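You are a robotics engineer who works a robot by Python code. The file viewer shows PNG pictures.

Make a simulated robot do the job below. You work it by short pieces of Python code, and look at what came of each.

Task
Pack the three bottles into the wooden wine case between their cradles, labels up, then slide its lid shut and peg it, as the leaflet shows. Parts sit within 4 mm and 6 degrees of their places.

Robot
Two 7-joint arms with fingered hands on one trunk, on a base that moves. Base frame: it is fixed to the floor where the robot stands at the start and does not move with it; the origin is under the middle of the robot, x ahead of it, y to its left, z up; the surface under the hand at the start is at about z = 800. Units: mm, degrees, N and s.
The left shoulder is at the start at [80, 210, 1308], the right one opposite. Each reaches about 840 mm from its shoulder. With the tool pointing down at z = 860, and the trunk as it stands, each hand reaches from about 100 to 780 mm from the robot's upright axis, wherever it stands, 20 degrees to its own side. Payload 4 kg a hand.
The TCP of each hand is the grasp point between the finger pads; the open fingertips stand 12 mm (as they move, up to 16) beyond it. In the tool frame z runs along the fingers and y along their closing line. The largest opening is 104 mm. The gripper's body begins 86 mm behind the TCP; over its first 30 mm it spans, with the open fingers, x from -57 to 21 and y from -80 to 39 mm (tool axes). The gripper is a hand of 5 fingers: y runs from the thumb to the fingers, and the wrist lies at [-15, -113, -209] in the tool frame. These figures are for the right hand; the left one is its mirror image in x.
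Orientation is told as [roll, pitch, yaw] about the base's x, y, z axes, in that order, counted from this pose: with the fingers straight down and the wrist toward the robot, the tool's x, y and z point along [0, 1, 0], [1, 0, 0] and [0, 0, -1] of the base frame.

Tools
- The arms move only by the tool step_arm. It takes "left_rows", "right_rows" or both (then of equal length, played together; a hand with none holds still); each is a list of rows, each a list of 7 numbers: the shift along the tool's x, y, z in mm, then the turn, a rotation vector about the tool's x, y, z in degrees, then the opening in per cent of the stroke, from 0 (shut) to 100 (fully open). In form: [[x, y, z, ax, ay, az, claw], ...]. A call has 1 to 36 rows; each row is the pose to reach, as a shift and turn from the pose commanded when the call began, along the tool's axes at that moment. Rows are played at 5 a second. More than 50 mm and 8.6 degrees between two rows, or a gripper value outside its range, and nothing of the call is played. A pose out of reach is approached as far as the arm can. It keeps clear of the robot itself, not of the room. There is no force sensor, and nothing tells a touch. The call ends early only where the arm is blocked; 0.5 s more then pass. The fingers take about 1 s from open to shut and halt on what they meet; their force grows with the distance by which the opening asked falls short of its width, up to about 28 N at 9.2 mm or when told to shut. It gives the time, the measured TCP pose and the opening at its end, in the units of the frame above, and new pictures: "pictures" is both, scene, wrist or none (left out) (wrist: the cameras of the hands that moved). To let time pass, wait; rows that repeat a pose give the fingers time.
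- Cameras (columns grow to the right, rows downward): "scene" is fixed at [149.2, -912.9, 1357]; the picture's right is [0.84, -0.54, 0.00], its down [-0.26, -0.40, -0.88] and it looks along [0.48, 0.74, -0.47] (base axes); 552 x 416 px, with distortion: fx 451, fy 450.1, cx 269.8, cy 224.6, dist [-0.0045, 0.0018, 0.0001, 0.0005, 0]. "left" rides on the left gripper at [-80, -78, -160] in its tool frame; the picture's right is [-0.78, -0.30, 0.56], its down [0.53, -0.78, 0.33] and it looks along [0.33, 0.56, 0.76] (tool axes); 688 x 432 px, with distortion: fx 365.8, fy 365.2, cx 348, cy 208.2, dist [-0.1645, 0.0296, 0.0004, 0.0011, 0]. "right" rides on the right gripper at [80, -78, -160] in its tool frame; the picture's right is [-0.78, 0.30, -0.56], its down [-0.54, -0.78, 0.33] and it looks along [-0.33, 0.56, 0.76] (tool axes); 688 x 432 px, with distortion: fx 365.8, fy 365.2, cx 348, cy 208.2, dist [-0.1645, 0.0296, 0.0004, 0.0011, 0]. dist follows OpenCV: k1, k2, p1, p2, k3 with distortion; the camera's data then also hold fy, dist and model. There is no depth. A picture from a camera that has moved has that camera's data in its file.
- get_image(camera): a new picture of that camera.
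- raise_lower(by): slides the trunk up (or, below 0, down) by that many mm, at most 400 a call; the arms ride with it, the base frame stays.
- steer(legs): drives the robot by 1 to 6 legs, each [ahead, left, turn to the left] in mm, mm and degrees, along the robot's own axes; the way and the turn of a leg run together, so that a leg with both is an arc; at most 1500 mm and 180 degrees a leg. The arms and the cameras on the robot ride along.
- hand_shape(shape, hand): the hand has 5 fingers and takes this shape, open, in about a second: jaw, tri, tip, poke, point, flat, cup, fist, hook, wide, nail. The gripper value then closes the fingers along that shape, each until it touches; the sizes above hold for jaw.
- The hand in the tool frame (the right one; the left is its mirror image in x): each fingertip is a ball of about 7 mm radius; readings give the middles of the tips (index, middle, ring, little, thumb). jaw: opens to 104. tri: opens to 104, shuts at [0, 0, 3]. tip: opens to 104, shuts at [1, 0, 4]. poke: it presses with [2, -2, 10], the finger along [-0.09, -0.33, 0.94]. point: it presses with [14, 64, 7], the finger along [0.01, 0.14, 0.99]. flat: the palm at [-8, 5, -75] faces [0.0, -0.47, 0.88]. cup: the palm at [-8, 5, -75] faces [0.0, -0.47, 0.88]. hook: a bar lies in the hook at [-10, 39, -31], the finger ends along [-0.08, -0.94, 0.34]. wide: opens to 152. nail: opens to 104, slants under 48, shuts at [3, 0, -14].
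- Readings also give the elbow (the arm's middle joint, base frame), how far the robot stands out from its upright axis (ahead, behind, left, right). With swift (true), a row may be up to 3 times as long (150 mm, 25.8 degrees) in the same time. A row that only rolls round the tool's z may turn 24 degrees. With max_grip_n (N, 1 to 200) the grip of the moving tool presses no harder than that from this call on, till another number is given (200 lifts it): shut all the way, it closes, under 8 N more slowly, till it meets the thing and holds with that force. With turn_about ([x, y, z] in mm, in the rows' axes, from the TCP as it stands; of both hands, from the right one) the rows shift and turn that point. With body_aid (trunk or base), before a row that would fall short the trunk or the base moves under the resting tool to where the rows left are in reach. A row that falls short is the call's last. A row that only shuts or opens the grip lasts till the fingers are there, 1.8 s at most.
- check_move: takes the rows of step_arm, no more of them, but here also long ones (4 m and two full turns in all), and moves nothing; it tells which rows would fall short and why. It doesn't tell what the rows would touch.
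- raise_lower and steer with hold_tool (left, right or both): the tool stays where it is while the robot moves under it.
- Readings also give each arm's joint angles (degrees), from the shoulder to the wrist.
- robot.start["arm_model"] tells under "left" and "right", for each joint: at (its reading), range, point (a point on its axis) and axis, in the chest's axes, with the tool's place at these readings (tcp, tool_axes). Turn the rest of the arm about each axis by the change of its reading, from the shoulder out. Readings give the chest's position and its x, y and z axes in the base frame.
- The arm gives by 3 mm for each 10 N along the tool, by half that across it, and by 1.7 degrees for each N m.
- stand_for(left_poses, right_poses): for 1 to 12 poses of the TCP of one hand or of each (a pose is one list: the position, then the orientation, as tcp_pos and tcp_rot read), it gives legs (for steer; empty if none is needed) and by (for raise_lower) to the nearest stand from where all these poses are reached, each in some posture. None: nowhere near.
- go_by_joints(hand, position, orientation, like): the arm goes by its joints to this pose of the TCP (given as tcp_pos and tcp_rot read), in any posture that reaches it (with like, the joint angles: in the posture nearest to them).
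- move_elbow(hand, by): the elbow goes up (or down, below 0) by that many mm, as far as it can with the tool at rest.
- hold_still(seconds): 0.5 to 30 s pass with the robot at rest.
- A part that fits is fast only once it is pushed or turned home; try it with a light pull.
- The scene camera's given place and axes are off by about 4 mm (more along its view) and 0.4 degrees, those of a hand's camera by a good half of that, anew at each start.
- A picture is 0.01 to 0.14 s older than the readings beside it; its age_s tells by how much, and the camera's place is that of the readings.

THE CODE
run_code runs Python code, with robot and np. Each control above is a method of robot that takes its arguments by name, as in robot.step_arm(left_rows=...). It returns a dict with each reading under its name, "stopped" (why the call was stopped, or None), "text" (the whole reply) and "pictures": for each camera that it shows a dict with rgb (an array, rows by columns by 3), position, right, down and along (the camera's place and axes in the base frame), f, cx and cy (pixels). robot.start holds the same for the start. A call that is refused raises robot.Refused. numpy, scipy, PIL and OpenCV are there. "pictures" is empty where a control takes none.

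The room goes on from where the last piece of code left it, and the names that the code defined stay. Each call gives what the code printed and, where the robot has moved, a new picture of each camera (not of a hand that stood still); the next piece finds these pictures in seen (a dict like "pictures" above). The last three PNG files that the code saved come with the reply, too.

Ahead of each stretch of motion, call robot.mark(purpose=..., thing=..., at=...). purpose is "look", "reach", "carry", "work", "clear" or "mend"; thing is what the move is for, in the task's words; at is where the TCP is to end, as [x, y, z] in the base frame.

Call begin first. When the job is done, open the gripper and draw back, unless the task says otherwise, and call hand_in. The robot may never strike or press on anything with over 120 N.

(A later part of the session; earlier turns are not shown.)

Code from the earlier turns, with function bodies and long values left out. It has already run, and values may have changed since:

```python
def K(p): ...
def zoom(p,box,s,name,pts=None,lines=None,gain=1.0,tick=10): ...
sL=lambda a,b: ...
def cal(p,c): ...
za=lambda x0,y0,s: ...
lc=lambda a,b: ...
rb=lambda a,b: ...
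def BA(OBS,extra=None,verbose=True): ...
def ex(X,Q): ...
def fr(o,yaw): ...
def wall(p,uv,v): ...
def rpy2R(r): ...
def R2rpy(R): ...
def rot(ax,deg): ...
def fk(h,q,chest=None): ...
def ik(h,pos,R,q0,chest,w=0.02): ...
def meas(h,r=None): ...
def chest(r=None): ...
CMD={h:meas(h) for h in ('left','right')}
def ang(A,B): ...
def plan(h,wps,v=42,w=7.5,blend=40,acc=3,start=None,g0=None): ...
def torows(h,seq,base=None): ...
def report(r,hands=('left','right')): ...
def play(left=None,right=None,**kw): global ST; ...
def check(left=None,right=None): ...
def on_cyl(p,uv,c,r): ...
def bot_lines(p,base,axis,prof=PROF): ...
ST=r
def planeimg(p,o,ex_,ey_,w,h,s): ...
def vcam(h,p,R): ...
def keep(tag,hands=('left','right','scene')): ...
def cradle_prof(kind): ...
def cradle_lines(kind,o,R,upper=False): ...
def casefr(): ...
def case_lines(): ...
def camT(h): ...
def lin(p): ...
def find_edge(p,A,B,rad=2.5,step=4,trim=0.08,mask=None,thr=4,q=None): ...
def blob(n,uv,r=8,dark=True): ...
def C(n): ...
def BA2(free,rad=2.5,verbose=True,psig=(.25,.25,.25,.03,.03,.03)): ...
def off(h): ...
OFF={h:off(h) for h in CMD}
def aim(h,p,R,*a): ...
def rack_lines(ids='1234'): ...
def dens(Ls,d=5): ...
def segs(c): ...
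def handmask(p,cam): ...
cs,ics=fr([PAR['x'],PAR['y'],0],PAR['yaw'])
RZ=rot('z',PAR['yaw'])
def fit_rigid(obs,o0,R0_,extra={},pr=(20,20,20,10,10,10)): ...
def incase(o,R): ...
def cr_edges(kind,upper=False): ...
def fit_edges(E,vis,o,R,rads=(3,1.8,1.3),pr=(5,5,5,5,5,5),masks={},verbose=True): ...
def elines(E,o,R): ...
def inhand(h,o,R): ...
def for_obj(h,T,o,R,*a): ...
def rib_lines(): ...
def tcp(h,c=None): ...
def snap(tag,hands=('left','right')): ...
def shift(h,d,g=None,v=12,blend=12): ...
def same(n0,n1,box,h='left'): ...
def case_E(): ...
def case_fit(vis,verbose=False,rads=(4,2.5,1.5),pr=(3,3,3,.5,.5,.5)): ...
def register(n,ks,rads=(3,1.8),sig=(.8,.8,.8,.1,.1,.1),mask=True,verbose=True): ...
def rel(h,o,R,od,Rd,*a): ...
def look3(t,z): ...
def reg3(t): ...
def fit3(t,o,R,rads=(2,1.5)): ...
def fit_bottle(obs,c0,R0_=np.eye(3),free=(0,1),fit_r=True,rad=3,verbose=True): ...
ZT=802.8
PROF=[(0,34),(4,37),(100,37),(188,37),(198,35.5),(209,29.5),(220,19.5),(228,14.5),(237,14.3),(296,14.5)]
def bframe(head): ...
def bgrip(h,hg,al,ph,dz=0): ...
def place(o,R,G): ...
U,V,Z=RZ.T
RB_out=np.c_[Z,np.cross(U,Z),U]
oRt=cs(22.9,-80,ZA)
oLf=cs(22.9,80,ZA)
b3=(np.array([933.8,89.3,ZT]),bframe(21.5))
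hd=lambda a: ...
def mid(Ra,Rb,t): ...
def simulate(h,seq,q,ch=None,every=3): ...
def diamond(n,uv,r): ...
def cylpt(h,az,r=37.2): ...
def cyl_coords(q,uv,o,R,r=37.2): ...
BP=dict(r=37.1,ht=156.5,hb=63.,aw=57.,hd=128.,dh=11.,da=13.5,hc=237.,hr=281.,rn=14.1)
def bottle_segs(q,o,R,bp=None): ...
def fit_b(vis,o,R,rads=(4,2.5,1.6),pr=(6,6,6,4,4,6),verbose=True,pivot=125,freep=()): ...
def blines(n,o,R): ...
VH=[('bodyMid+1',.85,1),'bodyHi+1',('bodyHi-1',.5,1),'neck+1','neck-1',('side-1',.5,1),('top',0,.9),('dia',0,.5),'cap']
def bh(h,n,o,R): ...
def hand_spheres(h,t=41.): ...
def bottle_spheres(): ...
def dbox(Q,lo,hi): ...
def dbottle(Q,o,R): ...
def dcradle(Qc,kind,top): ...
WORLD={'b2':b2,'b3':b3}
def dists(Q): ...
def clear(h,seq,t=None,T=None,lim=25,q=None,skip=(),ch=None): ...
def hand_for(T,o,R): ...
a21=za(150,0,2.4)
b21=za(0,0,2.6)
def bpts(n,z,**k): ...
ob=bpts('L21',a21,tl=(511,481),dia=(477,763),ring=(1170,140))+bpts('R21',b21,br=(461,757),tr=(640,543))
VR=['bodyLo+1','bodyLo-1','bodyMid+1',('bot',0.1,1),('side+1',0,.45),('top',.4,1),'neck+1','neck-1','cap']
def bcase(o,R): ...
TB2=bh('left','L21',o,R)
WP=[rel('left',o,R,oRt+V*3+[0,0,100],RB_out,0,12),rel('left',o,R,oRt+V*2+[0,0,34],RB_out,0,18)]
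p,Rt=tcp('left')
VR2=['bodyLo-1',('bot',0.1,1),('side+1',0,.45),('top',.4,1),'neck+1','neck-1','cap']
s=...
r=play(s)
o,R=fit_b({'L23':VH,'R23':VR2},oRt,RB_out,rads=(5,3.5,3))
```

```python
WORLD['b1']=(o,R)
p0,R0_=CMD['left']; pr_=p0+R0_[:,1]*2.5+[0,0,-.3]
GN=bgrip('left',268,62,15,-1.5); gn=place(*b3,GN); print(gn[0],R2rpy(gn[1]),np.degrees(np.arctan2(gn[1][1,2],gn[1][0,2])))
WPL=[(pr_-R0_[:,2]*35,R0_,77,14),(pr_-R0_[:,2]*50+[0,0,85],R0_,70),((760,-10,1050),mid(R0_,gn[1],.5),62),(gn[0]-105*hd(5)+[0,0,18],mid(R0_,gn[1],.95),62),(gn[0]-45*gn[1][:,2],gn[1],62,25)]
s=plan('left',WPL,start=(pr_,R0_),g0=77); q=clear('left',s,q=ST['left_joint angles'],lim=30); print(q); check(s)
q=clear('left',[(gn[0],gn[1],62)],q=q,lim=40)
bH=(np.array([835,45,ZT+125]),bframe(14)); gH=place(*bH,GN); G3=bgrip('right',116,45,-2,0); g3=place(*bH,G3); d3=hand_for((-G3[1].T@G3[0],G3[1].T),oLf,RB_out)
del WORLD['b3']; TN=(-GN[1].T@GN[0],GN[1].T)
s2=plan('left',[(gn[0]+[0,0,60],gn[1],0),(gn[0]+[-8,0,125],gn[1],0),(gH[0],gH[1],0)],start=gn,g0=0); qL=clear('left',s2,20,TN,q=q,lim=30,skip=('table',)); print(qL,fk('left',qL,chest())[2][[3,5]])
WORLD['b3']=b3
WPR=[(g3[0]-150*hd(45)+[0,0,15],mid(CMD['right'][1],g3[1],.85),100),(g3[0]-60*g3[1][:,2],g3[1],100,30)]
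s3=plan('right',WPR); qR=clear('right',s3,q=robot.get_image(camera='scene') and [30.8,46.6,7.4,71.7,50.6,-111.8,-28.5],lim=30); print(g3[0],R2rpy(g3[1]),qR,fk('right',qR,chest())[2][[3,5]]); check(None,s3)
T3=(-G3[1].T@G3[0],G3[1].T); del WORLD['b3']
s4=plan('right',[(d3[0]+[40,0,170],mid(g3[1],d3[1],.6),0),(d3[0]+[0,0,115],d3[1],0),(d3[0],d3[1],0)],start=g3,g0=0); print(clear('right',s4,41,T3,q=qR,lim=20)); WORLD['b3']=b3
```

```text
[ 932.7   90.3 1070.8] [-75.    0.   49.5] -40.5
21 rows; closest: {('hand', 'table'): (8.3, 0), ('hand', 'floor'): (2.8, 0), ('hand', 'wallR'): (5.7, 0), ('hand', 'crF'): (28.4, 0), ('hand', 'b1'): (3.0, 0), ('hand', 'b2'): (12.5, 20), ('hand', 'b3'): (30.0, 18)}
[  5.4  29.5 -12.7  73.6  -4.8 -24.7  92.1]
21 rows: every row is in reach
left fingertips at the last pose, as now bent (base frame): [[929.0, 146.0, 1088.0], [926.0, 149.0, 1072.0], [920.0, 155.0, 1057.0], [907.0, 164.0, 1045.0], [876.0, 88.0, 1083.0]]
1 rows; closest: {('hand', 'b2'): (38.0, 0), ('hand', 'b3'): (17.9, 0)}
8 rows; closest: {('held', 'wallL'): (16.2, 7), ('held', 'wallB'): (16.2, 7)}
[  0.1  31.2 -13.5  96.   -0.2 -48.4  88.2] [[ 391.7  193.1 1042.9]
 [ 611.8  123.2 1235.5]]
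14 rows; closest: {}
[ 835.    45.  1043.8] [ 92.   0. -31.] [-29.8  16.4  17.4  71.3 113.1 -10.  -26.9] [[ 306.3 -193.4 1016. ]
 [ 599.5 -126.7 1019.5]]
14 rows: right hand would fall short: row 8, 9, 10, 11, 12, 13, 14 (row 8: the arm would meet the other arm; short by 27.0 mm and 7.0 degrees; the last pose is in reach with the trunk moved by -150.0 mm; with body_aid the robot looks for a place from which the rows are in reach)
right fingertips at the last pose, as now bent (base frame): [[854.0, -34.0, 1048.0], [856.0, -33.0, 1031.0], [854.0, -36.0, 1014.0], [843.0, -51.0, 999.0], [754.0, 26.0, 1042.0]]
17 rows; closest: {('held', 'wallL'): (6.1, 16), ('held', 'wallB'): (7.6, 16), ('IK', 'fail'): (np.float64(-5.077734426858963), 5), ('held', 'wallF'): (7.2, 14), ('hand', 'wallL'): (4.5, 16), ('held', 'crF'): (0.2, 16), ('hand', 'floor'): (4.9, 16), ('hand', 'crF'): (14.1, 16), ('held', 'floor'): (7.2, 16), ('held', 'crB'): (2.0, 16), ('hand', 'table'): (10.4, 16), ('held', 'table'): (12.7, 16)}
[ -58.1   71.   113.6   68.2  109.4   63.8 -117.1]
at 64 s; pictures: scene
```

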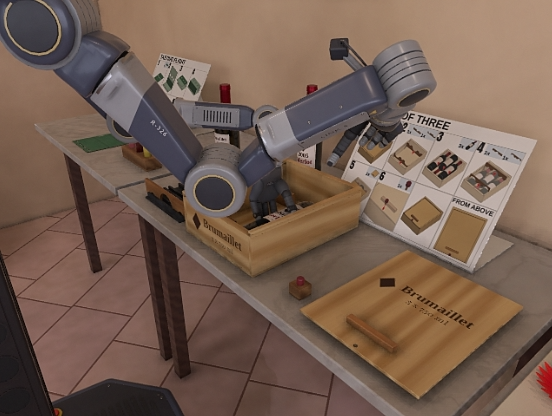

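```python
qR0=np.array([30.8,46.6,7.4,71.7,50.6,-111.8,-28.5])
GN=bgrip('left',268,53,15,-1.5); gn=place(*b3,GN); TN=(-GN[1].T@GN[0],GN[1].T)
WPL=[(pr_-R0_[:,2]*35,R0_,77,14),(pr_-R0_[:,2]*50+[0,0,85],R0_,70),((760,-10,1050),mid(R0_,gn[1],.5),62),(gn[0]-105*hd(12)+[0,0,18],mid(R0_,gn[1],.95),62),(gn[0]-45*hd(-15)+[0,0,12],gn[1],62,25)]
s=plan('left',WPL,start=(pr_,R0_),g0=77); q=clear('left',s,q=ST['left_joint angles'],lim=30); print(q)
q=clear('left',[(gn[0],gn[1],62)],q=q,lim=40)
for pos,hdg in (((835,55,ZT+130),30),((830,40,ZT+150),25),((840,60,ZT+150),35)):
    bH=(np.array(pos,float),bframe(hdg)); gH=place(*bH,GN); g3=place(*bH,G3); WORLD.pop('b3',0)
    s2=plan('left',[(gn[0]+[0,0,60],gn[1],0),(gn[0]+[-8,0,135],gn[1],0),(gH[0],gH[1],0)],start=gn,g0=0); qL=clear('left',s2,20,TN,q=q,lim=30,skip=('table',)); print('L',qL,fk('left',qL,chest())[2][[3,5]].tolist() and fk('left',qL,chest())[2][[3,5]].round().tolist())
    s3=plan('right',[(g3[0]-150*hd(hdg+30)+[0,0,15],mid(CMD['right'][1],g3[1],.85),100),(g3[0]-60*g3[1][:,2],g3[1],100,30),(g3[0],g3[1],100)]); qR=simulate('right',s3,qR0,every=4)
    s4=plan('right',[(d3[0]+[60,10,190],mid(g3[1],d3[1],.55),0),(d3[0]+[0,0,115],d3[1],0),(d3[0],d3[1],0)],start=g3,g0=0); simulate('right',s4,qR,every=4); print()
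WORLD['b3']=b3
```

```text
21 rows; closest: {('hand', 'table'): (8.2, 0), ('hand', 'floor'): (2.7, 0), ('hand', 'wallR'): (5.6, 0), ('hand', 'crF'): (28.4, 0), ('hand', 'b1'): (3.0, 0), ('hand', 'b3'): (25.7, 19)}
[ -1.1  28.  -14.   75.9 -35.  -32.9 122.4]
1 rows; closest: {('hand', 'b3'): (17.9, 0)}
8 rows; closest: {('held', 'wallL'): (21.2, 7), ('held', 'wallB'): (21.2, 7)}
L [-11.5  34.6 -17.3  92.5 -41.2 -65.4 122.8] [[406.0, 163.0, 1052.0], [600.0, 31.0, 1241.0]]
0 [ 692. -322. 1084.] [  30.   46.    8.   72.   51. -111.  -27.] 0.0 elb [ 427. -329. 1084.] wr [ 627. -492. 1239.]
4 [ 724. -206. 1075.] [ 15.  31.  15.  79.  61. -91.  -8.] 0.0 elb [ 387. -262. 1042.] wr [ 624. -405. 1158.]
8 [ 760.  -83. 1064.] [ -6.  18.  16.  79.  75. -55.   3.] 0.0 elb [ 325. -218. 1018.] wr [ 616. -273. 1071.]
12 [ 824.   17. 1048.] [-21.  27.  18.  59.  93. -33. -11.] 0.0 elb [ 362. -183. 1034.] wr [ 661. -155. 1026.]
14 [ 835.   55. 1049.] [-25.  31.  19.  53.  96. -29. -16.] 0.0 elb [ 375. -167. 1043.] wr [ 671. -117. 1027.]
0 [ 830.   53. 1049.] [-25.  30.  17.  57.  91. -27.  -8.] 0.0 elb [ 369. -171. 1039.] wr [ 665. -118. 1033.]
4 [ 761.   25. 1045.] [-37.  21.  25.  88.  19. -50.  70.] 0.0 elb [ 320. -170. 1023.] wr [ 597. -125. 1132.]
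8 [ 697.    2. 1026.] [-39.  27.  25.  97.   1. -88.  89.] 0.0 elb [ 340. -150. 1033.] wr [ 585. -112. 1203.]
12 [655.  -5. 968.] [ -38.   35.   24.   83.   -6. -109.   98.] 0.0 elb [ 370. -128. 1053.] wr [ 631.  -79. 1194.]
16 [651.  -6. 853.] [-38.  29.  26.  68.  -4. -92.  99.] 0.0 elb [ 348. -145. 1038.] wr [ 637.  -76. 1080.]

8 rows; closest: {}
L [-10.7  36.2 -17.7  95.1 -34.8 -65.4 117.1] [[413.0, 164.0, 1056.0], [594.0, 37.0, 1261.0]]
0 [ 692. -323. 1085.] [  30.   45.    8.   72.   51. -111.  -27.] 0.0 elb [ 426. -329. 1084.] wr [ 626. -492. 1239.]
4 [ 716. -211. 1084.] [ 15.  29.  16.  83.  61. -91.  -6.] 0.0 elb [ 379. -260. 1038.] wr [ 608. -407. 1167.]
8 [ 743.  -93. 1083.] [ -5.  13.  14.  89.  72. -52.   9.] 0.0 elb [ 301. -222. 1013.] wr [ 587. -273. 1091.]
12 [ 815.    2. 1068.] [-20.  22.  13.  69.  88. -25.  -1.] 0.0 elb [ 341. -195. 1024.] wr [ 638. -155. 1046.]
14 [ 830.   40. 1069.] [-24.  27.  13.  63.  92. -21.  -6.] 0.0 elb [ 358. -180. 1033.] wr [ 652. -117. 1047.]
0 [ 825.   39. 1068.] [-23.  26.  11.  65.  83. -20.   4.] 0.0 elb [ 353. -183. 1030.] wr [ 646. -118. 1053.]
4 [ 759.   18. 1053.] [-40.  21.  28.  92.  13. -50.  75.] 0.0 elb [ 314. -166. 1022.] wr [ 586. -120. 1142.]
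8 [ 697.    2. 1025.] [-42.  27.  27.  97.  -2. -88.  90.] 0.0 elb [ 336. -143. 1035.] wr [ 581. -105. 1204.]
12 [655.  -5. 968.] [ -41.   36.   27.   82.   -8. -109.   97.] 0.0 elb [ 368. -121. 1055.] wr [ 631.  -78. 1193.]
16 [651.  -6. 853.] [-40.  29.  29.  68.  -6. -92.  97.] 0.0 elb [ 346. -139. 1039.] wr [ 637.  -76. 1080.]

8 rows; closest: {}
L [-13.7  39.2 -17.1  89.8 -44.8 -71.3 124.9] [[424.0, 152.0, 1065.0], [608.0, 16.0, 1261.0]]
0 [ 693. -322. 1085.] [  30.   46.    8.   72.   51. -111.  -27.] 0.0 elb [ 427. -329. 1085.] wr [ 628. -492. 1240.]
4 [ 733. -205. 1084.] [ 15.  35.  15.  76.  60. -93.  -8.] 0.0 elb [ 403. -266. 1051.] wr [ 640. -408. 1168.]
8 [ 776.  -81. 1083.] [ -6.  25.  18.  75.  73. -61.   4.] 0.0 elb [ 359. -215. 1029.] wr [ 646. -280. 1090.]
12 [ 833.   22. 1068.] [-20.  32.  20.  56.  86. -40.  -6.] 0.0 elb [ 385. -176. 1045.] wr [ 685. -164. 1046.]
14 [ 840.   60. 1069.] [-24.  35.  21.  51.  88. -36. -10.] 0.0 elb [ 394. -162. 1053.] wr [ 692. -126. 1047.]
0 [ 836.   58. 1068.] [-24.  34.  19.  55.  84. -35.  -4.] 0.0 elb [ 387. -165. 1049.] wr [ 686. -127. 1052.]
4 [ 768.   29. 1054.] [-32.  23.  22.  86.  27. -51.  63.] 0.0 elb [ 334. -172. 1026.] wr [ 613. -134. 1133.]
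8 [ 703.    3. 1032.] [-35.  26.  21.  97.   6. -85.  87.] 0.0 elb [ 341. -161. 1031.] wr [ 587. -122. 1199.]
12 [662.  -4. 981.] [ -36.   34.   20.   86.   -3. -107.   98.] 0.0 elb [ 370. -139. 1049.] wr [ 623.  -85. 1202.]
16 [651.  -6. 862.] [-36.  29.  21.  70.  -3. -94. 100.] 0.0 elb [ 351. -151. 1037.] wr [ 637.  -76. 1090.]
17 [651.  -6. 853.] [-36.  28.  21.  68.  -2. -92. 100.] 0.0 elb [ 350. -152. 1036.] wr [ 637.  -76. 1080.]
at 64 s; pictures: none, as the robot has not moved
```

```python
robot.mark(purpose='clear',thing='first bottle',at=WPL[1][0].round().tolist())
r=play([(p0+R0_[:,1]*1.5,R0_,70),(pr_,R0_,77),(pr_,R0_,77)]); print(r['left_fingertips'])
robot.mark(purpose='reach',thing='second bottle',at=gn[0].round().tolist())
r=play(plan('left',WPL)); snap('24')
register('R24',[('oL',0,.9),'iR','fo','bR','vFR','vBR','rfL0','rfL2',('oB',.0,.9)])
o,R=fit_b({'R24':['bodyLo-1','bodyMid-1',('bot',0.1,.8),('top',.1,.8),'dia','neck+1','neck-1','cap']},oRt,RB_out,rads=(3,2),pr=(.5,.5,5,.2,.2,10)); bcase(o,R)
zoom(C('R24'),(60,120,360,420),3.8,'b.png',lines=blines('R24',o,R),gain=1.4)
zoom(C('L24'),(100,0,688,432),2.3,'a.png',lines=blines('L24',*b3),gain=1.3)
```

```text
t 65.4 stopped None
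left [ 677.2 -160.   853.6] [ 7.3 47.7 97.3] w 81.8 err [-1.9  2.  -0.8] [0.17, 0.24, -0.12] q [-30.9  46.2  -3.8  38.9  14.5 -82.7 124.6] elb [430.2, 85.1, 1087.0]
[[-5.7, 47.0, 4.0], [11.1, 46.7, 3.3], [27.5, 47.9, 0.4], [41.2, 44.2, -13.0], [0.6, -48.8, 2.7]]
t 70.0 stopped None
left [ 887.4  101.3 1084.3] [-74.5   0.   58.3] w 67.1 err [-1.7 -0.4  1.5] [0.26, 0.43, -0.2] q [  0.9  28.1 -16.9  77.1 -33.5 -34.3 121.9] elb [372.9, 197.9, 1035.0]
R24 [-0.83, 0.79, 0.57, 0.11, -0.0, 0.04] [('oL', 57, 0.1), ('iR', 60, -0.0), ('fo', 43, -0.0), ('bR', 54, -0.2), ('vFR', 10, -0.1), ('rfL0', 8, -0.1), ('rfL2', 7, 0.1), ('oB', 34, -0.0)]
sd [0.39, 0.27, 0.16, 0.13, 0.15, 0.51] [('R24', 'bodyLo-1', 11, -1.0), ('R24', 'bodyMid-1', 17, 0.3), ('R24', 'bot', 16, -0.0), ('R24', 'top', 16, 0.2), ('R24', 'dia', 11, 0.1), ('R24', 'neck+1', 6, 0.8), ('R24', 'neck-1', 6, -0.9), ('R24', 'cap', 10, -0.1)]
base [ 22.3 -81.8 852.6] top [317.3 -78.7 849. ] label roll -4.6
at 70 s; pictures: scene, left, b.png, a.png
```

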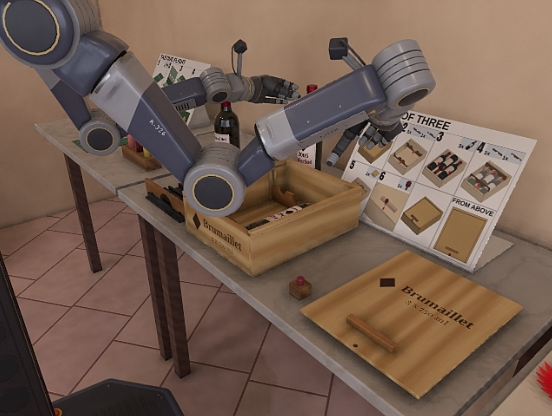

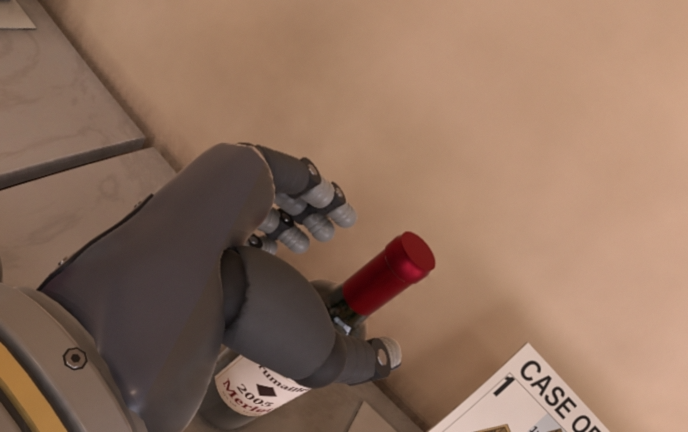

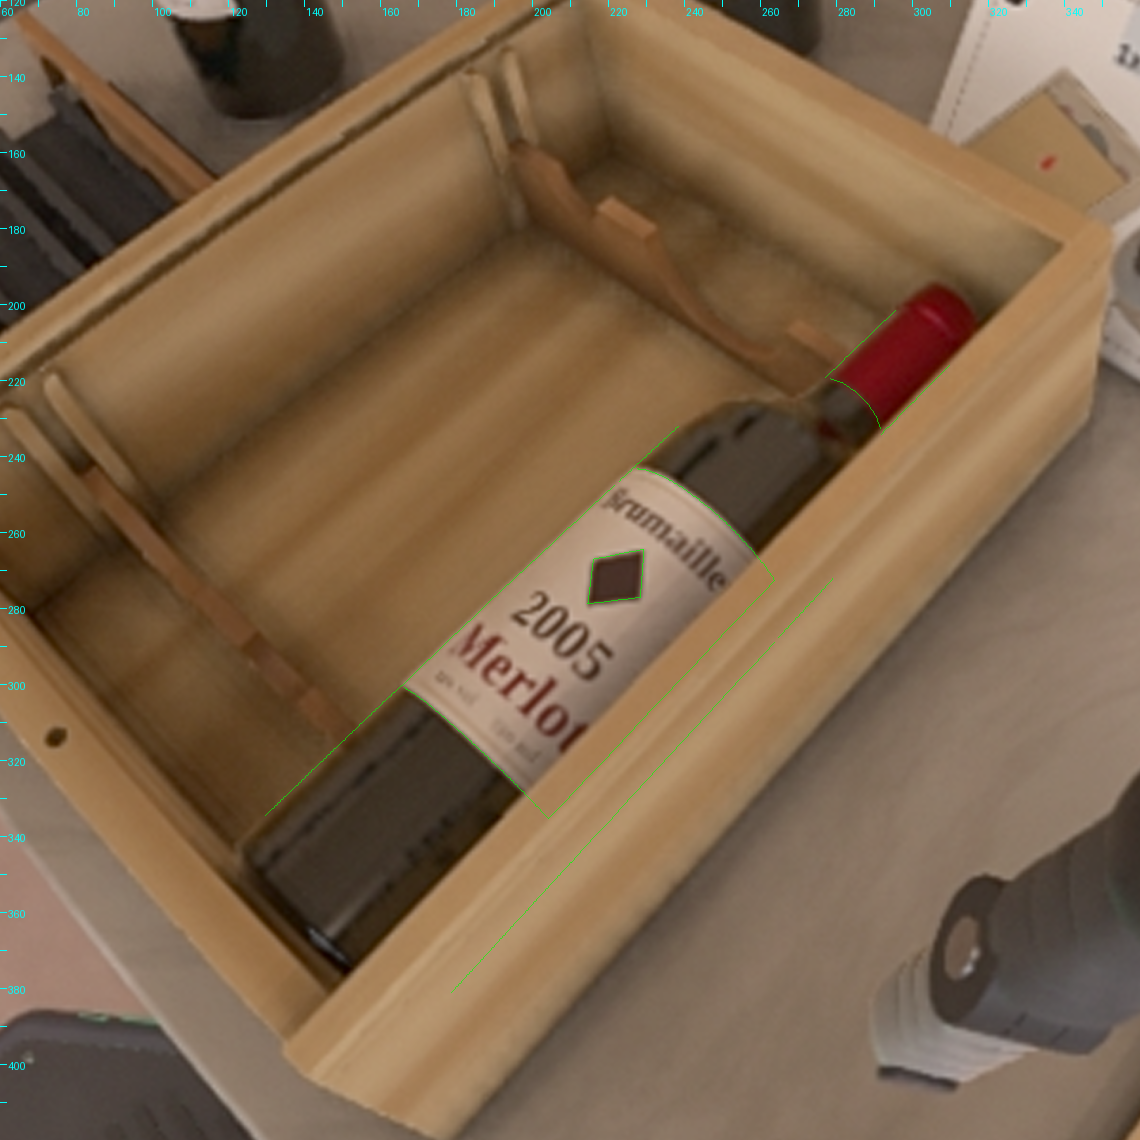

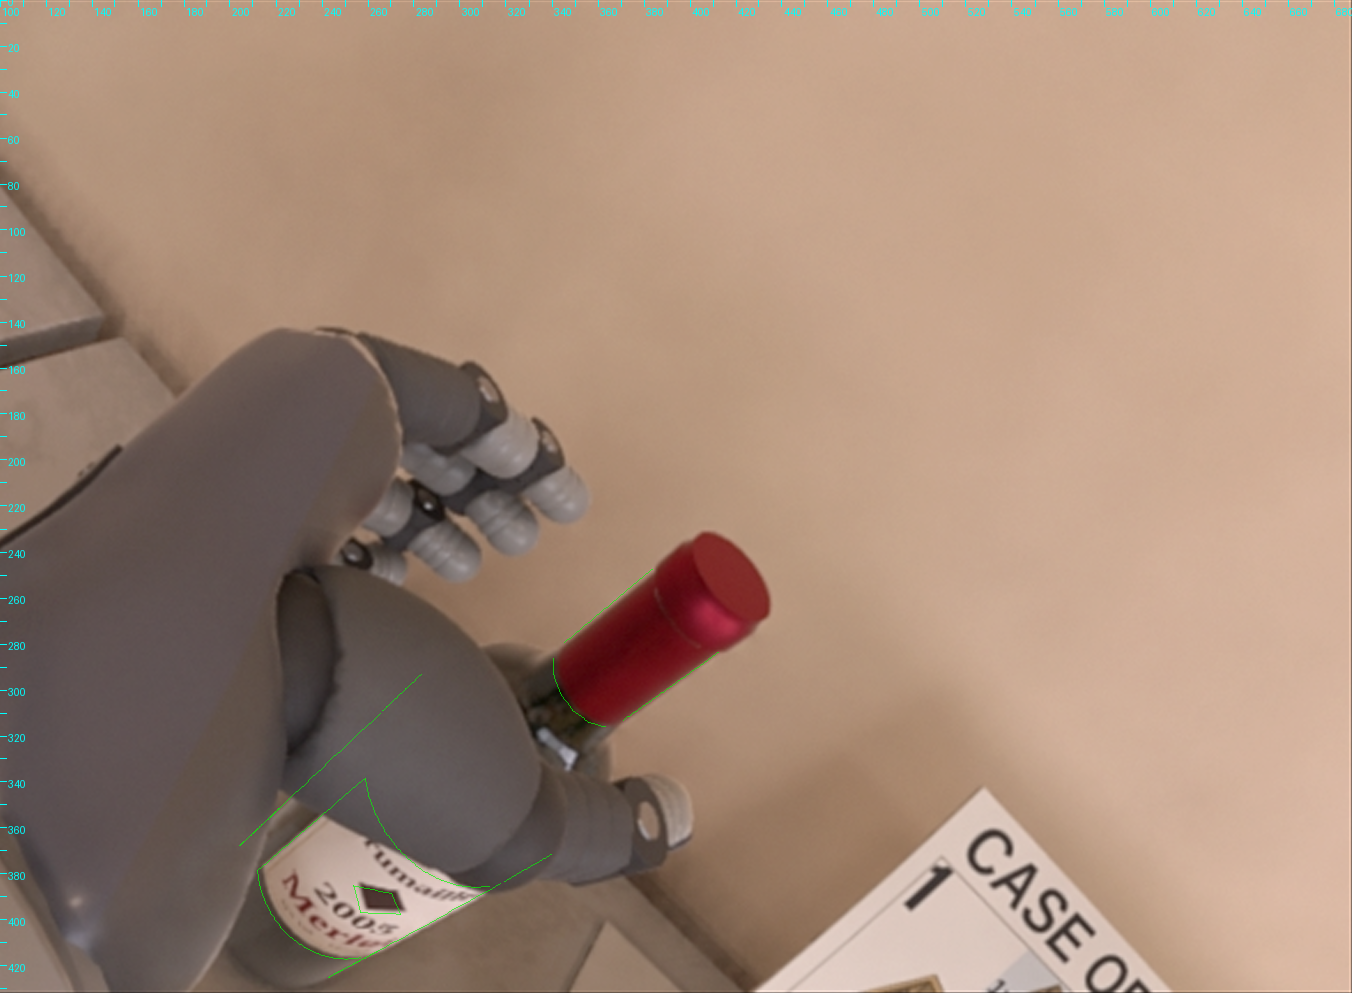

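```python
WORLD['b1']=(o,R)
o3,R3=fit_b({'L24':['neck+1','neck-1','cap',('bot',.1,1),'dia',('side-1',0,.3)],'R24':['neck+1','neck-1','bodyHi+1','bodyMid+1','top','dia','side+1','bot']},*b3,rads=(3,2),pr=(3,3,2,.1,.1,5)); print(o3,np.degrees(np.arctan2(-R3[1,0],-R3[0,0])),R3[:,2]*57.3)
b3=(np.array([*(o3+R3[:,2]*260)[:2],ZT]),bframe(np.degrees(np.arctan2(-R3[1,0],-R3[0,0])))); gn=place(*b3,GN); print(b3[0])
s=plan('left',[aim('left',gn[0]-18*gn[1][:,2],gn[1],55,18),aim('left',gn[0],gn[1],45,10)],blend=15)
s+=[(s[-1][0],s[-1][1],36),(s[-1][0],s[-1][1],0)]
r=play(s); print(r['left_fingertips']); snap('25',('left',))
zoom(C('L25'),(150,100,550,432),3.2,'a.png',lines=blines('L25',*b3),gain=1.3)
```

```text
sd [0.13, 0.15, 0.19, 0.07, 0.06, 0.37] [('L24', 'neck+1', 12, 0.6), ('L24', 'neck-1', 12, -0.7), ('L24', 'cap', 10, -0.1), ('L24', 'bot', 18, 0.2), ('L24', 'dia', 13, -0.1), ('L24', 'side-1', 3, -0.0), ('R24', 'bodyHi+1', 3, 1.3), ('R24', 'bodyMid+1', 10, 1.5), ('R24', 'top', 20, 0.1), ('R24', 'dia', 8, 0.1), ('R24', 'side+1', 12, 0.3), ('R24', 'bot', 20, -0.5)]
[936.   89.2 804.3] 20.700794150690427 [-0.5 -0.  57.3]
[933.9  89.1 802.8]
t 73.7 stopped None
left [ 931.9   90.9 1069.4] [-74.5  -0.3  57.8] w 18.6 err [-1.9  0.6 -0.8] [0.52, 0.26, 0.1] q [ -2.4  35.9 -14.6  62.6 -39.1 -28.9 128.9] elb [411.9, 188.2, 1054.7]
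[[-5.5, 17.6, 5.0], [11.8, 18.9, 3.9], [26.8, 14.3, -0.4], [42.0, 14.0, -11.7], [-0.1, -19.6, 2.8]]
at 74 s; pictures: scene, left, a.png
```

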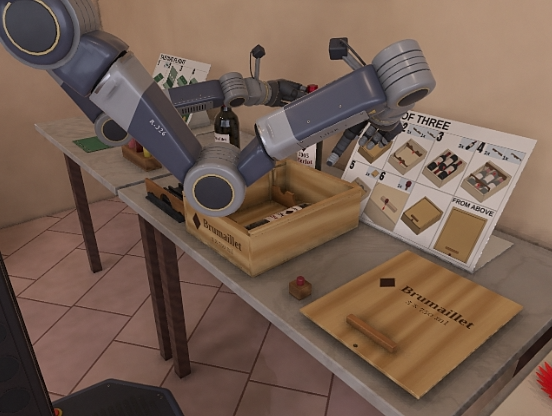

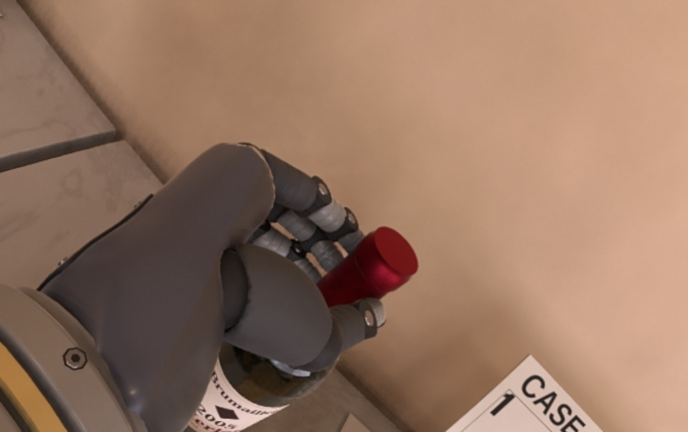

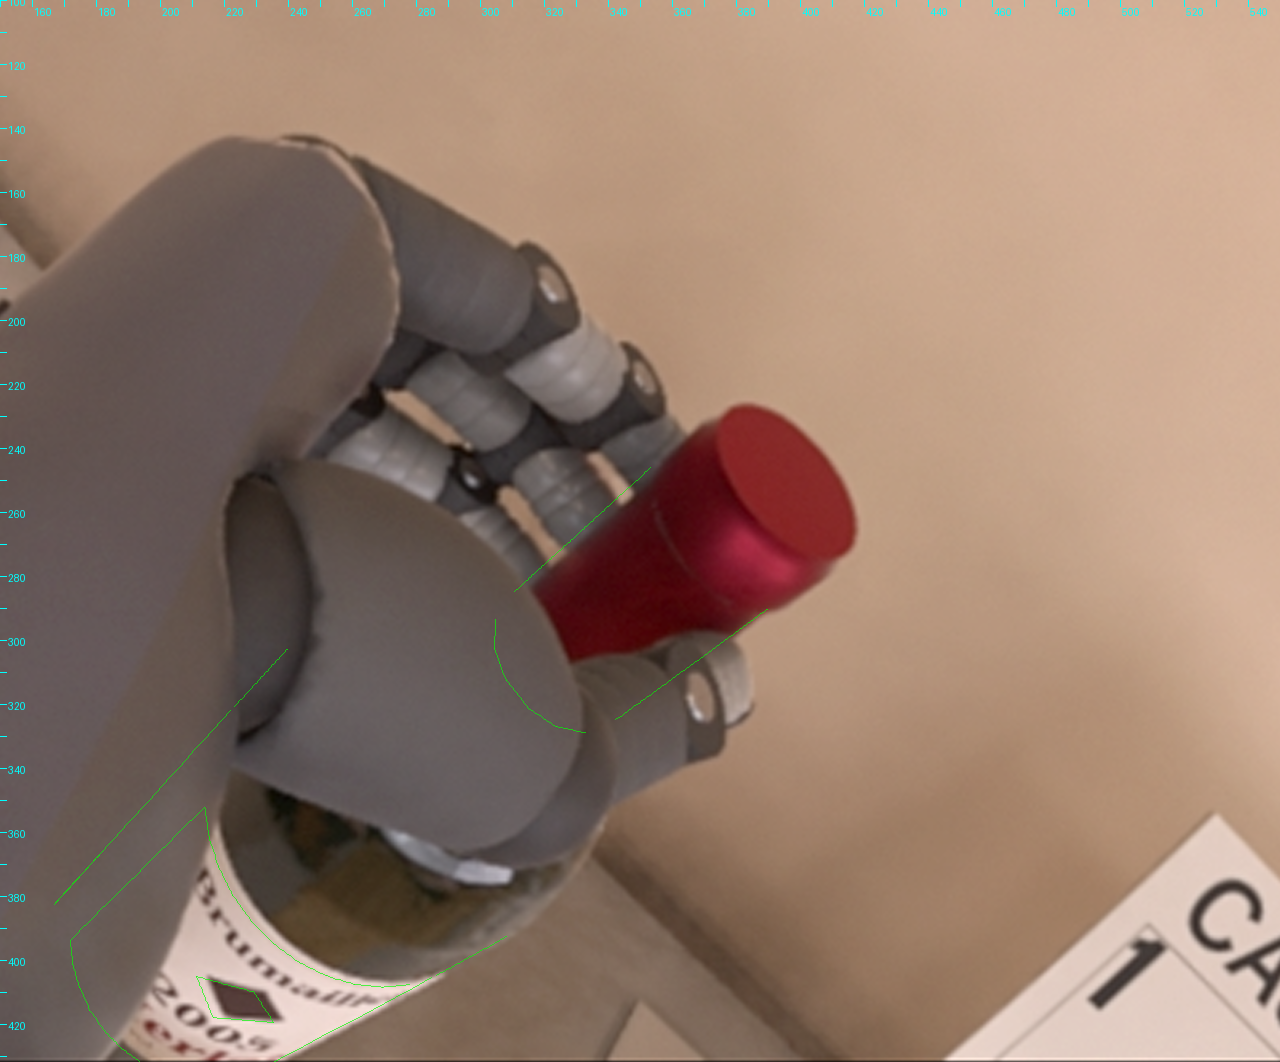

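```python
bH=(np.array([835,55,ZT+130]),bframe(30)); gH=place(*bH,GN)
robot.mark(purpose='carry',thing='second bottle',at=gH[0].round().tolist())
r=play(shift('left',[0,0,30],v=10)); print(r['left_fingertips']); snap('26')
VRs=['bodyHi+1','bodyMid+1','bodyMid-1','top','dia','side+1','bot']
o,R=fit_b({'L26':['top','dia'],'R26':VRs},b3[0]+[0,0,28],b3[1],rads=(6,4,2.5)); print(o,R[:,2]*57.3,np.degrees(np.arctan2(-R[1,0],-R[0,0])))
zoom(C('L26'),(150,100,550,432),3,'a.png',lines=blines('L26',o,R),gain=1.3); zoom(C('R26'),(180,0,330,150),6,'b.png',lines=blines('R26',o,R),gain=1.3)
```

```text
t 76.2 stopped None
left [ 932.9   88.5 1101. ] [-74.5   0.2  57.8] w 17.5 err [-0.9 -1.8  0.8] [0.1, 0.53, 0.1] q [ -2.   37.4 -15.2  66.7 -33.  -33.3 122.9] elb [419.2, 189.7, 1058.4]
[[-5.5, 17.6, 5.0], [11.7, 18.7, 4.4], [26.8, 14.3, -0.4], [42.0, 14.0, -11.7], [0.5, -19.3, 3.0]]
sd [0.12, 0.26, 0.16, 0.27, 0.14, 0.47] [('L26', 'top', 20, 0.0), ('L26', 'dia', 13, -0.0), ('R26', 'bodyHi+1', 4, 0.5), ('R26', 'bodyMid+1', 12, 0.5), ('R26', 'bodyMid-1', 9, 0.1), ('R26', 'top', 20, 0.1), ('R26', 'dia', 8, -0.0), ('R26', 'side+1', 13, -0.5), ('R26', 'bot', 20, 0.1)]
[937.6  83.3 833.2] [-0.2  1.  57.3] 21.498117131626483
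at 76 s; pictures: scene, left, a.png, b.png
```

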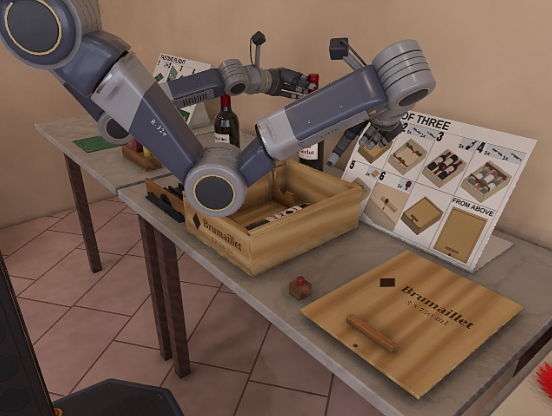

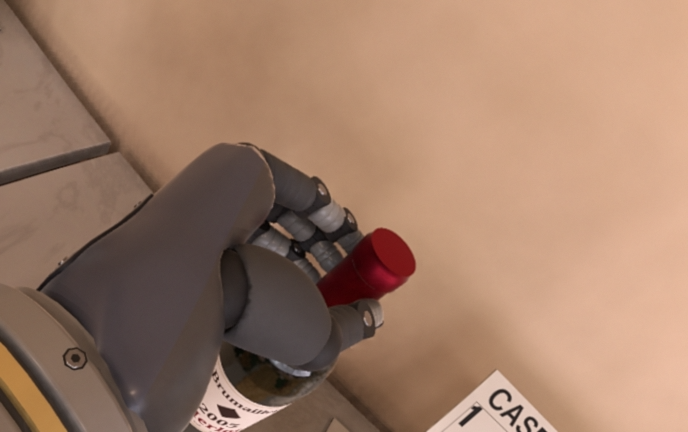

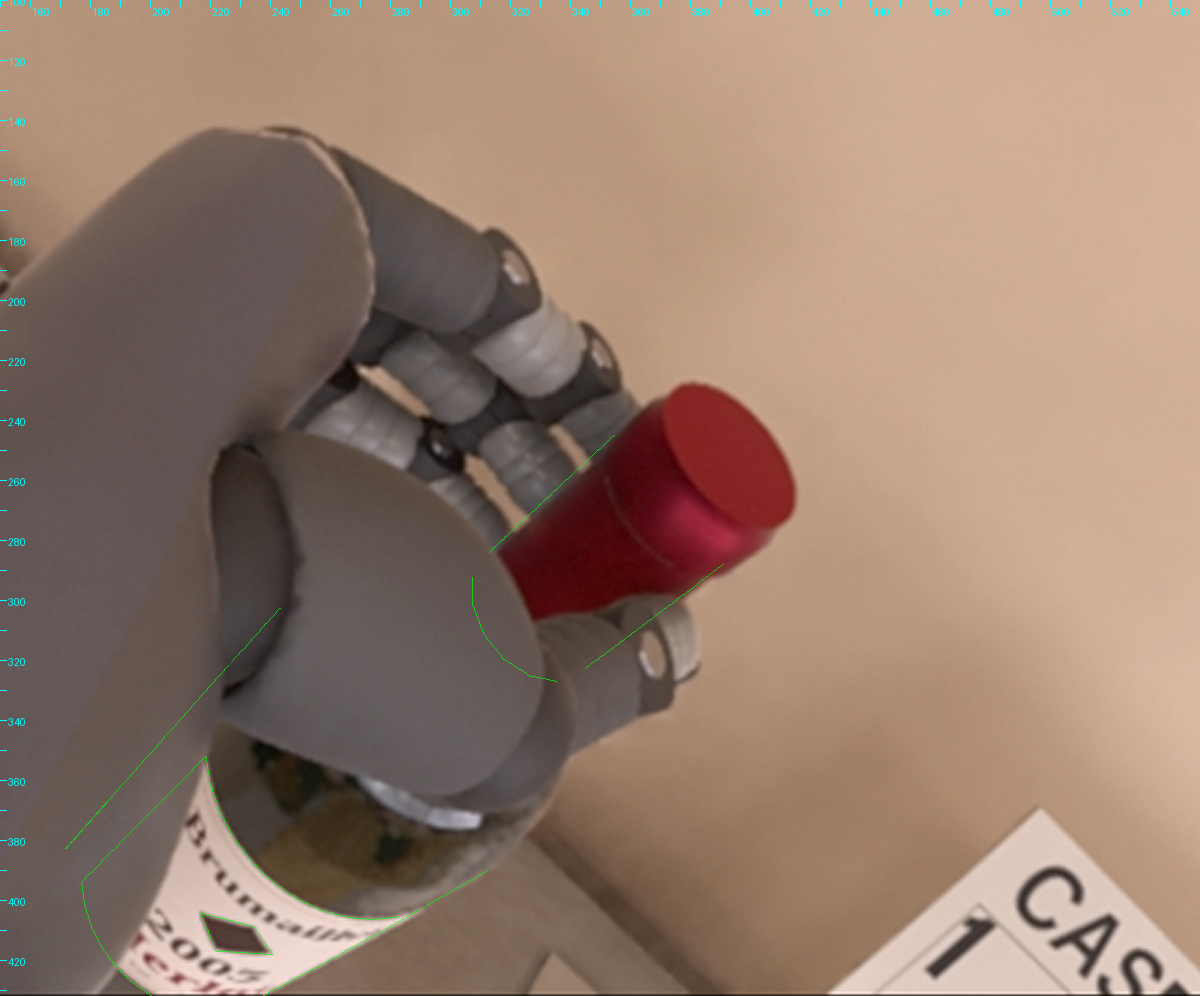

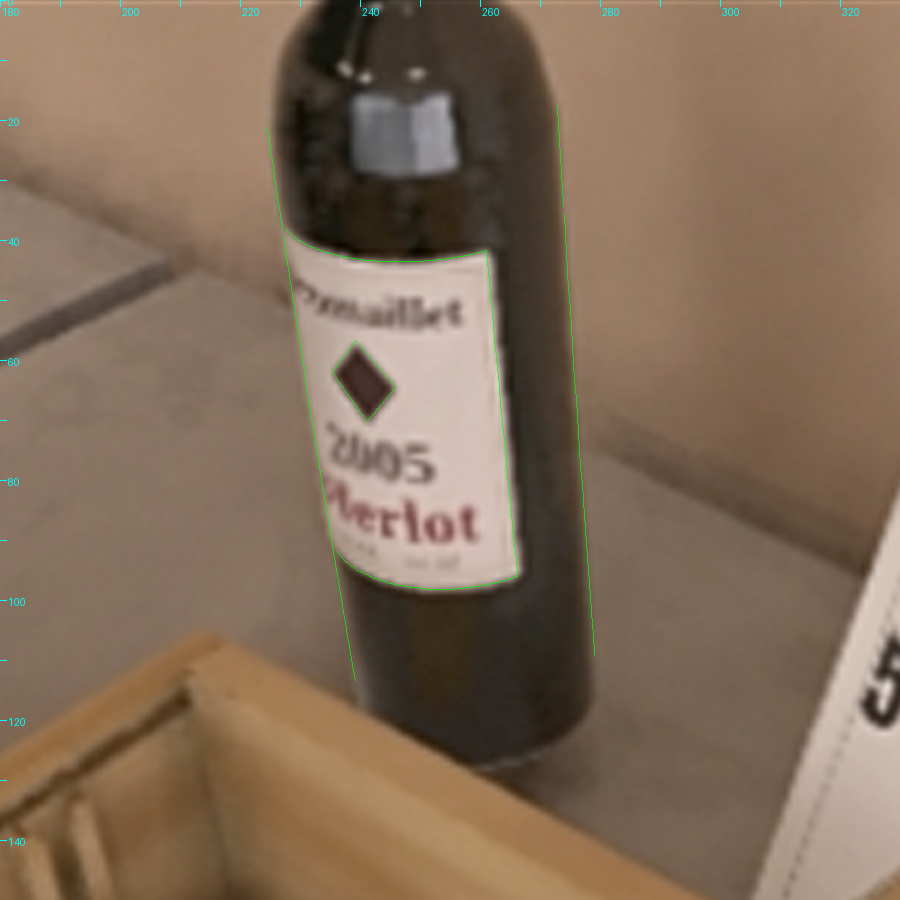

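```python
WORLD.pop('b3',0); TNm=bh('left','L26',o,R)
G3=bgrip('right',114,45,-3,1.5); g3=place(*bH,G3); gH=hand_for(TNm,*bH); pc,Rc=CMD['left']
sL=plan('left',[(pc+[0,0,45],Rc,0),(pc+[-6,0,103],Rc,0),aim('left',gH[0],gH[1],0)],v=26,blend=35)
sR=plan('right',[(g3[0]-165*hd(62)+[0,0,15],mid(CMD['right'][1],g3[1],.85),100),(g3[0]-70*g3[1][:,2],g3[1],100,30)])
clear('left',sL,20,TNm,q=ST['left_joint angles'],skip=('table',)); clear('right',sR,q=qR0); check(sL,sR)
r=play(sL,sR); snap('27')
o,R=fit_b({'L27':['top','dia'],'R27':['bodyHi+1','bodyHi-1','top','dia','side+1']},*bH,rads=(8,5,2.5)); print(o,R[:,2]*57.3,np.degrees(np.arctan2(-R[1,0],-R[0,0])))
zoom(C('L27'),(150,100,550,432),3,'a.png',lines=blines('L27',o,R),gain=1.3); zoom(C('R27'),(0,0,688,432),2,'b.png',lines=blines('R27',o,R),gain=1.3)
```

```text
L26 h at tcp 266.2 axis y,z [1.4 5.2] dir y,z deg [  0.6 -16.1] label deg 54.7
11 rows; closest: {('held', 'wallL'): (20.6, 10), ('held', 'wallB'): (20.6, 10)}
14 rows; closest: {}
14 rows: every row is in reach
left fingertips at the last pose, as now bent (base frame): [[843.0, 69.0, 1205.0], [838.0, 73.0, 1188.0], [829.0, 73.0, 1175.0], [814.0, 78.0, 1164.0], [824.0, 37.0, 1198.0]]
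right fingertips at the last pose, as now bent (base frame): [[873.0, -24.0, 1050.0], [875.0, -22.0, 1033.0], [874.0, -25.0, 1016.0], [867.0, -42.0, 1000.0], [760.0, 6.0, 1044.0]]
t 80.0 stopped None
left [ 831.2   57.1 1201. ] [-73.6  -0.5  66.5] w 17.5 err [0.1 1.  1.1] [-0.0, 0.28, 0.2] q [-10.7  34.9 -18.6  94.1 -39.7 -67.5 120.4] elb [406.8, 167.0, 1047.8]
right [ 816.9   -9.8 1042.6] [ 93.   -0.1 -15.2] w 103.5 err [-0.4  1.3 -0.5] [-0.03, -0.1, -0.2] q [-16.3  24.2  14.7  61.3  95.8 -35.4 -11. ] elb [350.1, -194.0, 1028.3]
sd [0.13, 0.22, 0.15, 0.17, 0.22, 0.4] [('L27', 'top', 20, 0.1), ('L27', 'dia', 14, -0.3), ('R27', 'bodyHi-1', 3, 1.8), ('R27', 'top', 20, 0.1), ('R27', 'dia', 23, 0.4), ('R27', 'side+1', 36, -0.2)]
[834.5  48.6 932.6] [ 0.6  1.9 57.3] 27.663867168420726
at 80 s; pictures: scene, right, left, a.png, b.png
```

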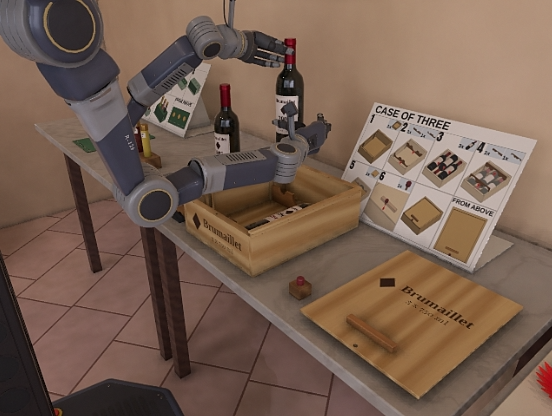

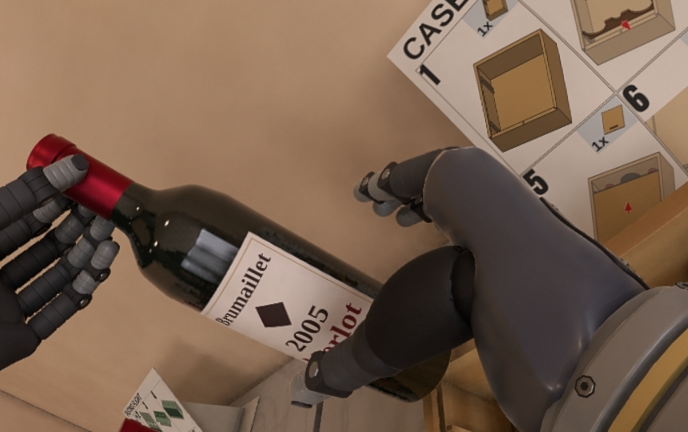

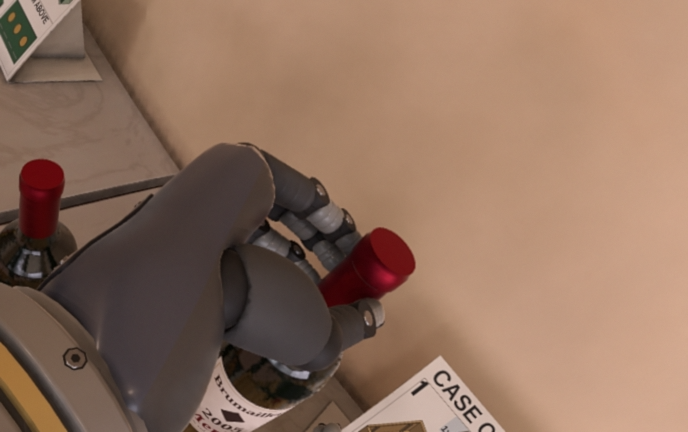

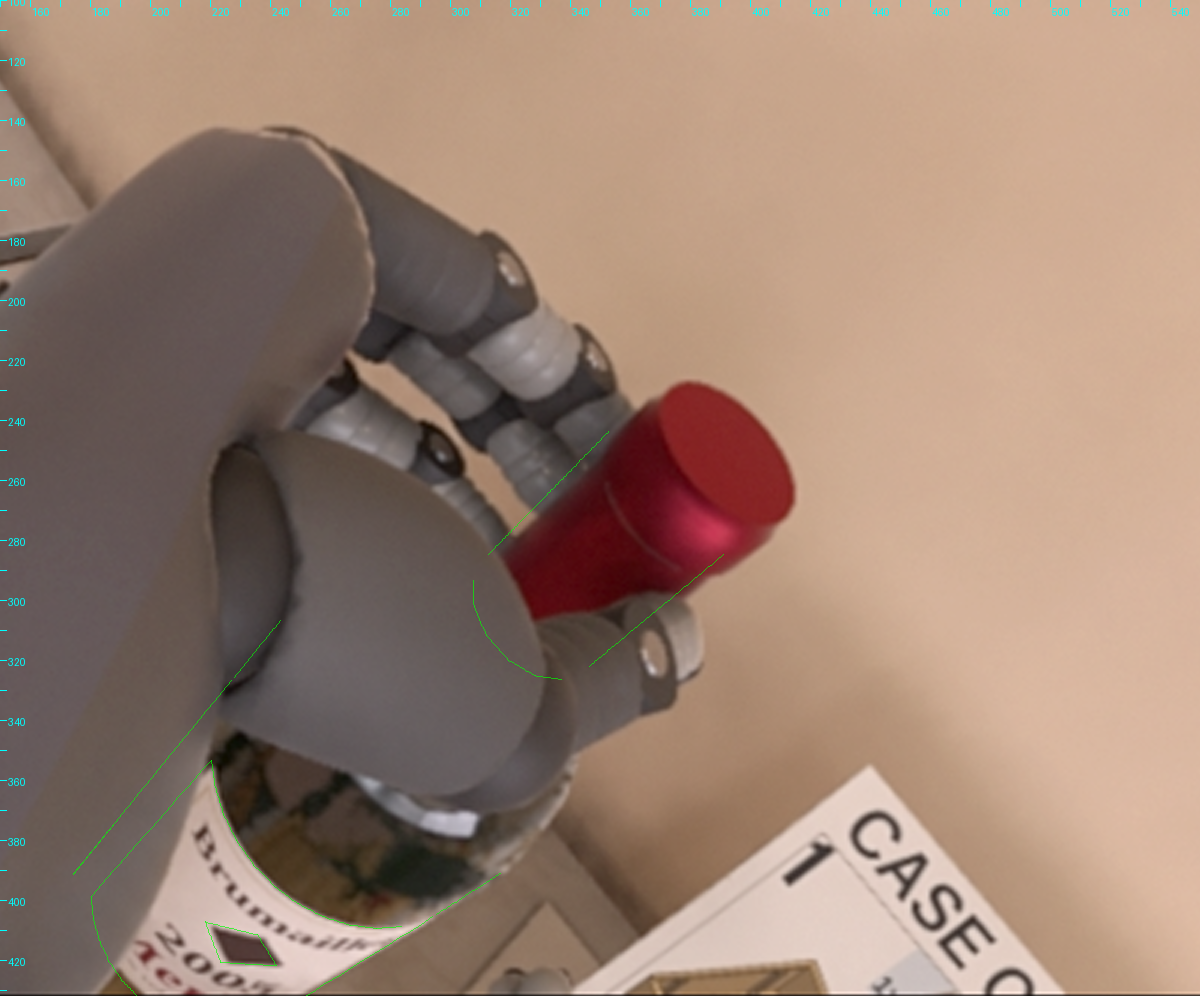

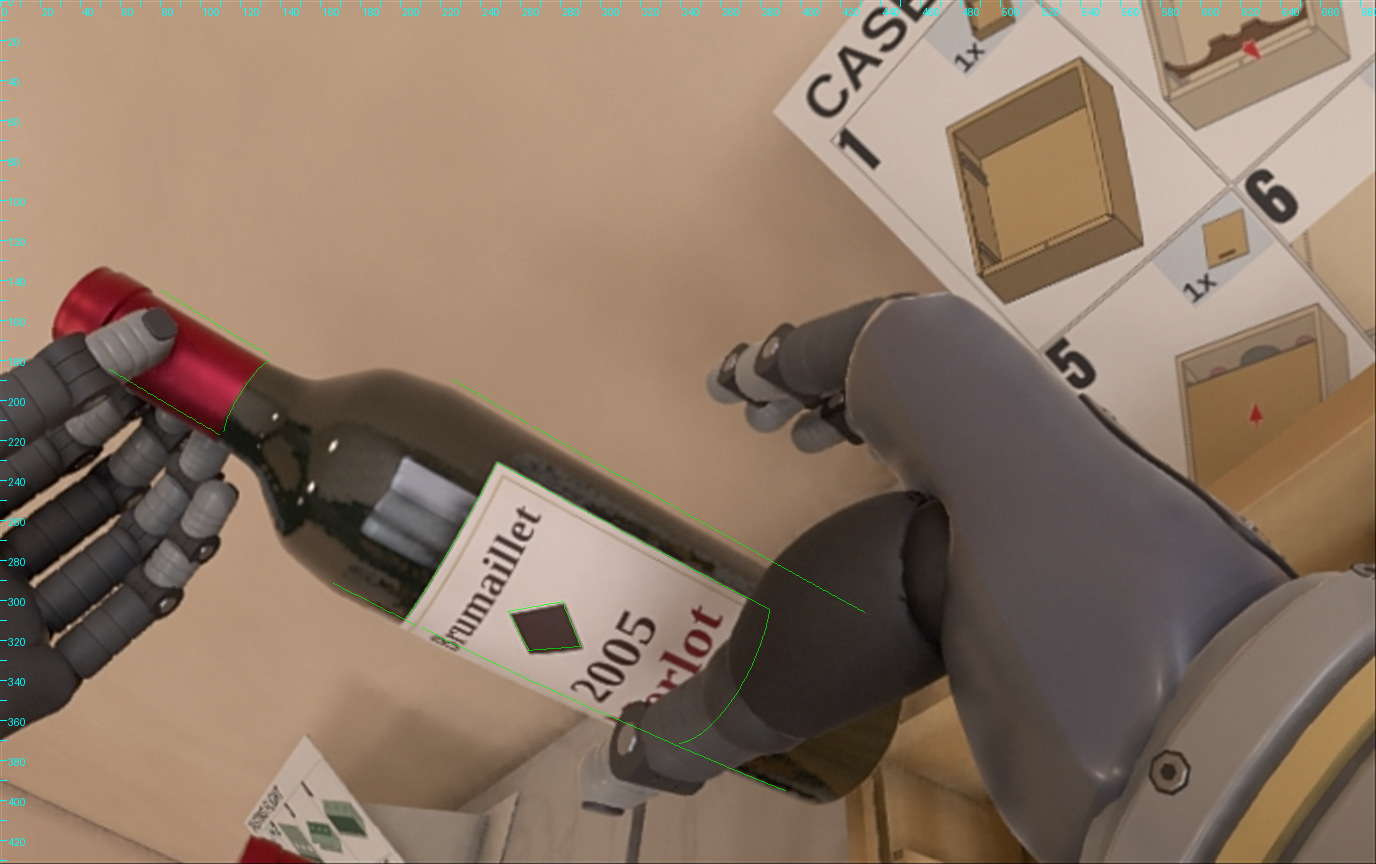

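```python
o,R=fit_b({'R27':['bodyHi+1','bodyHi-1',('bodyMid+1',.2,1),('bodyMid-1',.5,1),'top','dia',('side+1',.15,1),'cap',('neck+1',0,.8)]},o,R,rads=(6,4,2.5,1.8)); print(o,R[:,2]*57.3,np.degrees(np.arctan2(-R[1,0],-R[0,0])))
bh('right','R27',o,R); zoom(C('R27'),(0,100,480,432),2.6,'b.png',lines=blines('R27',o,R),gain=1.3)
g3=place(o,R,G3); OFF['right']=off('right'); print(OFF['right'][0],g3[0],R2rpy(g3[1]))
```

```text
sd [0.46, 0.25, 0.09, 0.12, 0.2, 0.33] [('R27', 'bodyHi+1', 10, 0.6), ('R27', 'bodyHi-1', 8, -1.0), ('R27', 'bodyMid+1', 27, 0.7), ('R27', 'bodyMid-1', 14, -0.4), ('R27', 'top', 20, 0.1), ('R27', 'dia', 23, 0.0), ('R27', 'side+1', 33, -0.5), ('R27', 'cap', 10, -0.0), ('R27', 'neck+1', 12, 0.1)]
[830.7  47.6 932.7] [ 0.9  2.2 57.3] 31.559747089397874
R27 h at tcp 112.7 axis y,z [-1.2 63.5] dir y,z deg [0.3 5.4] label deg 43.3
[-0.3  1.4 -1.2] [ 832.9   53.4 1046.5] [ 90.7   0.4 -13.4]
at 80 s; pictures: b.png
```

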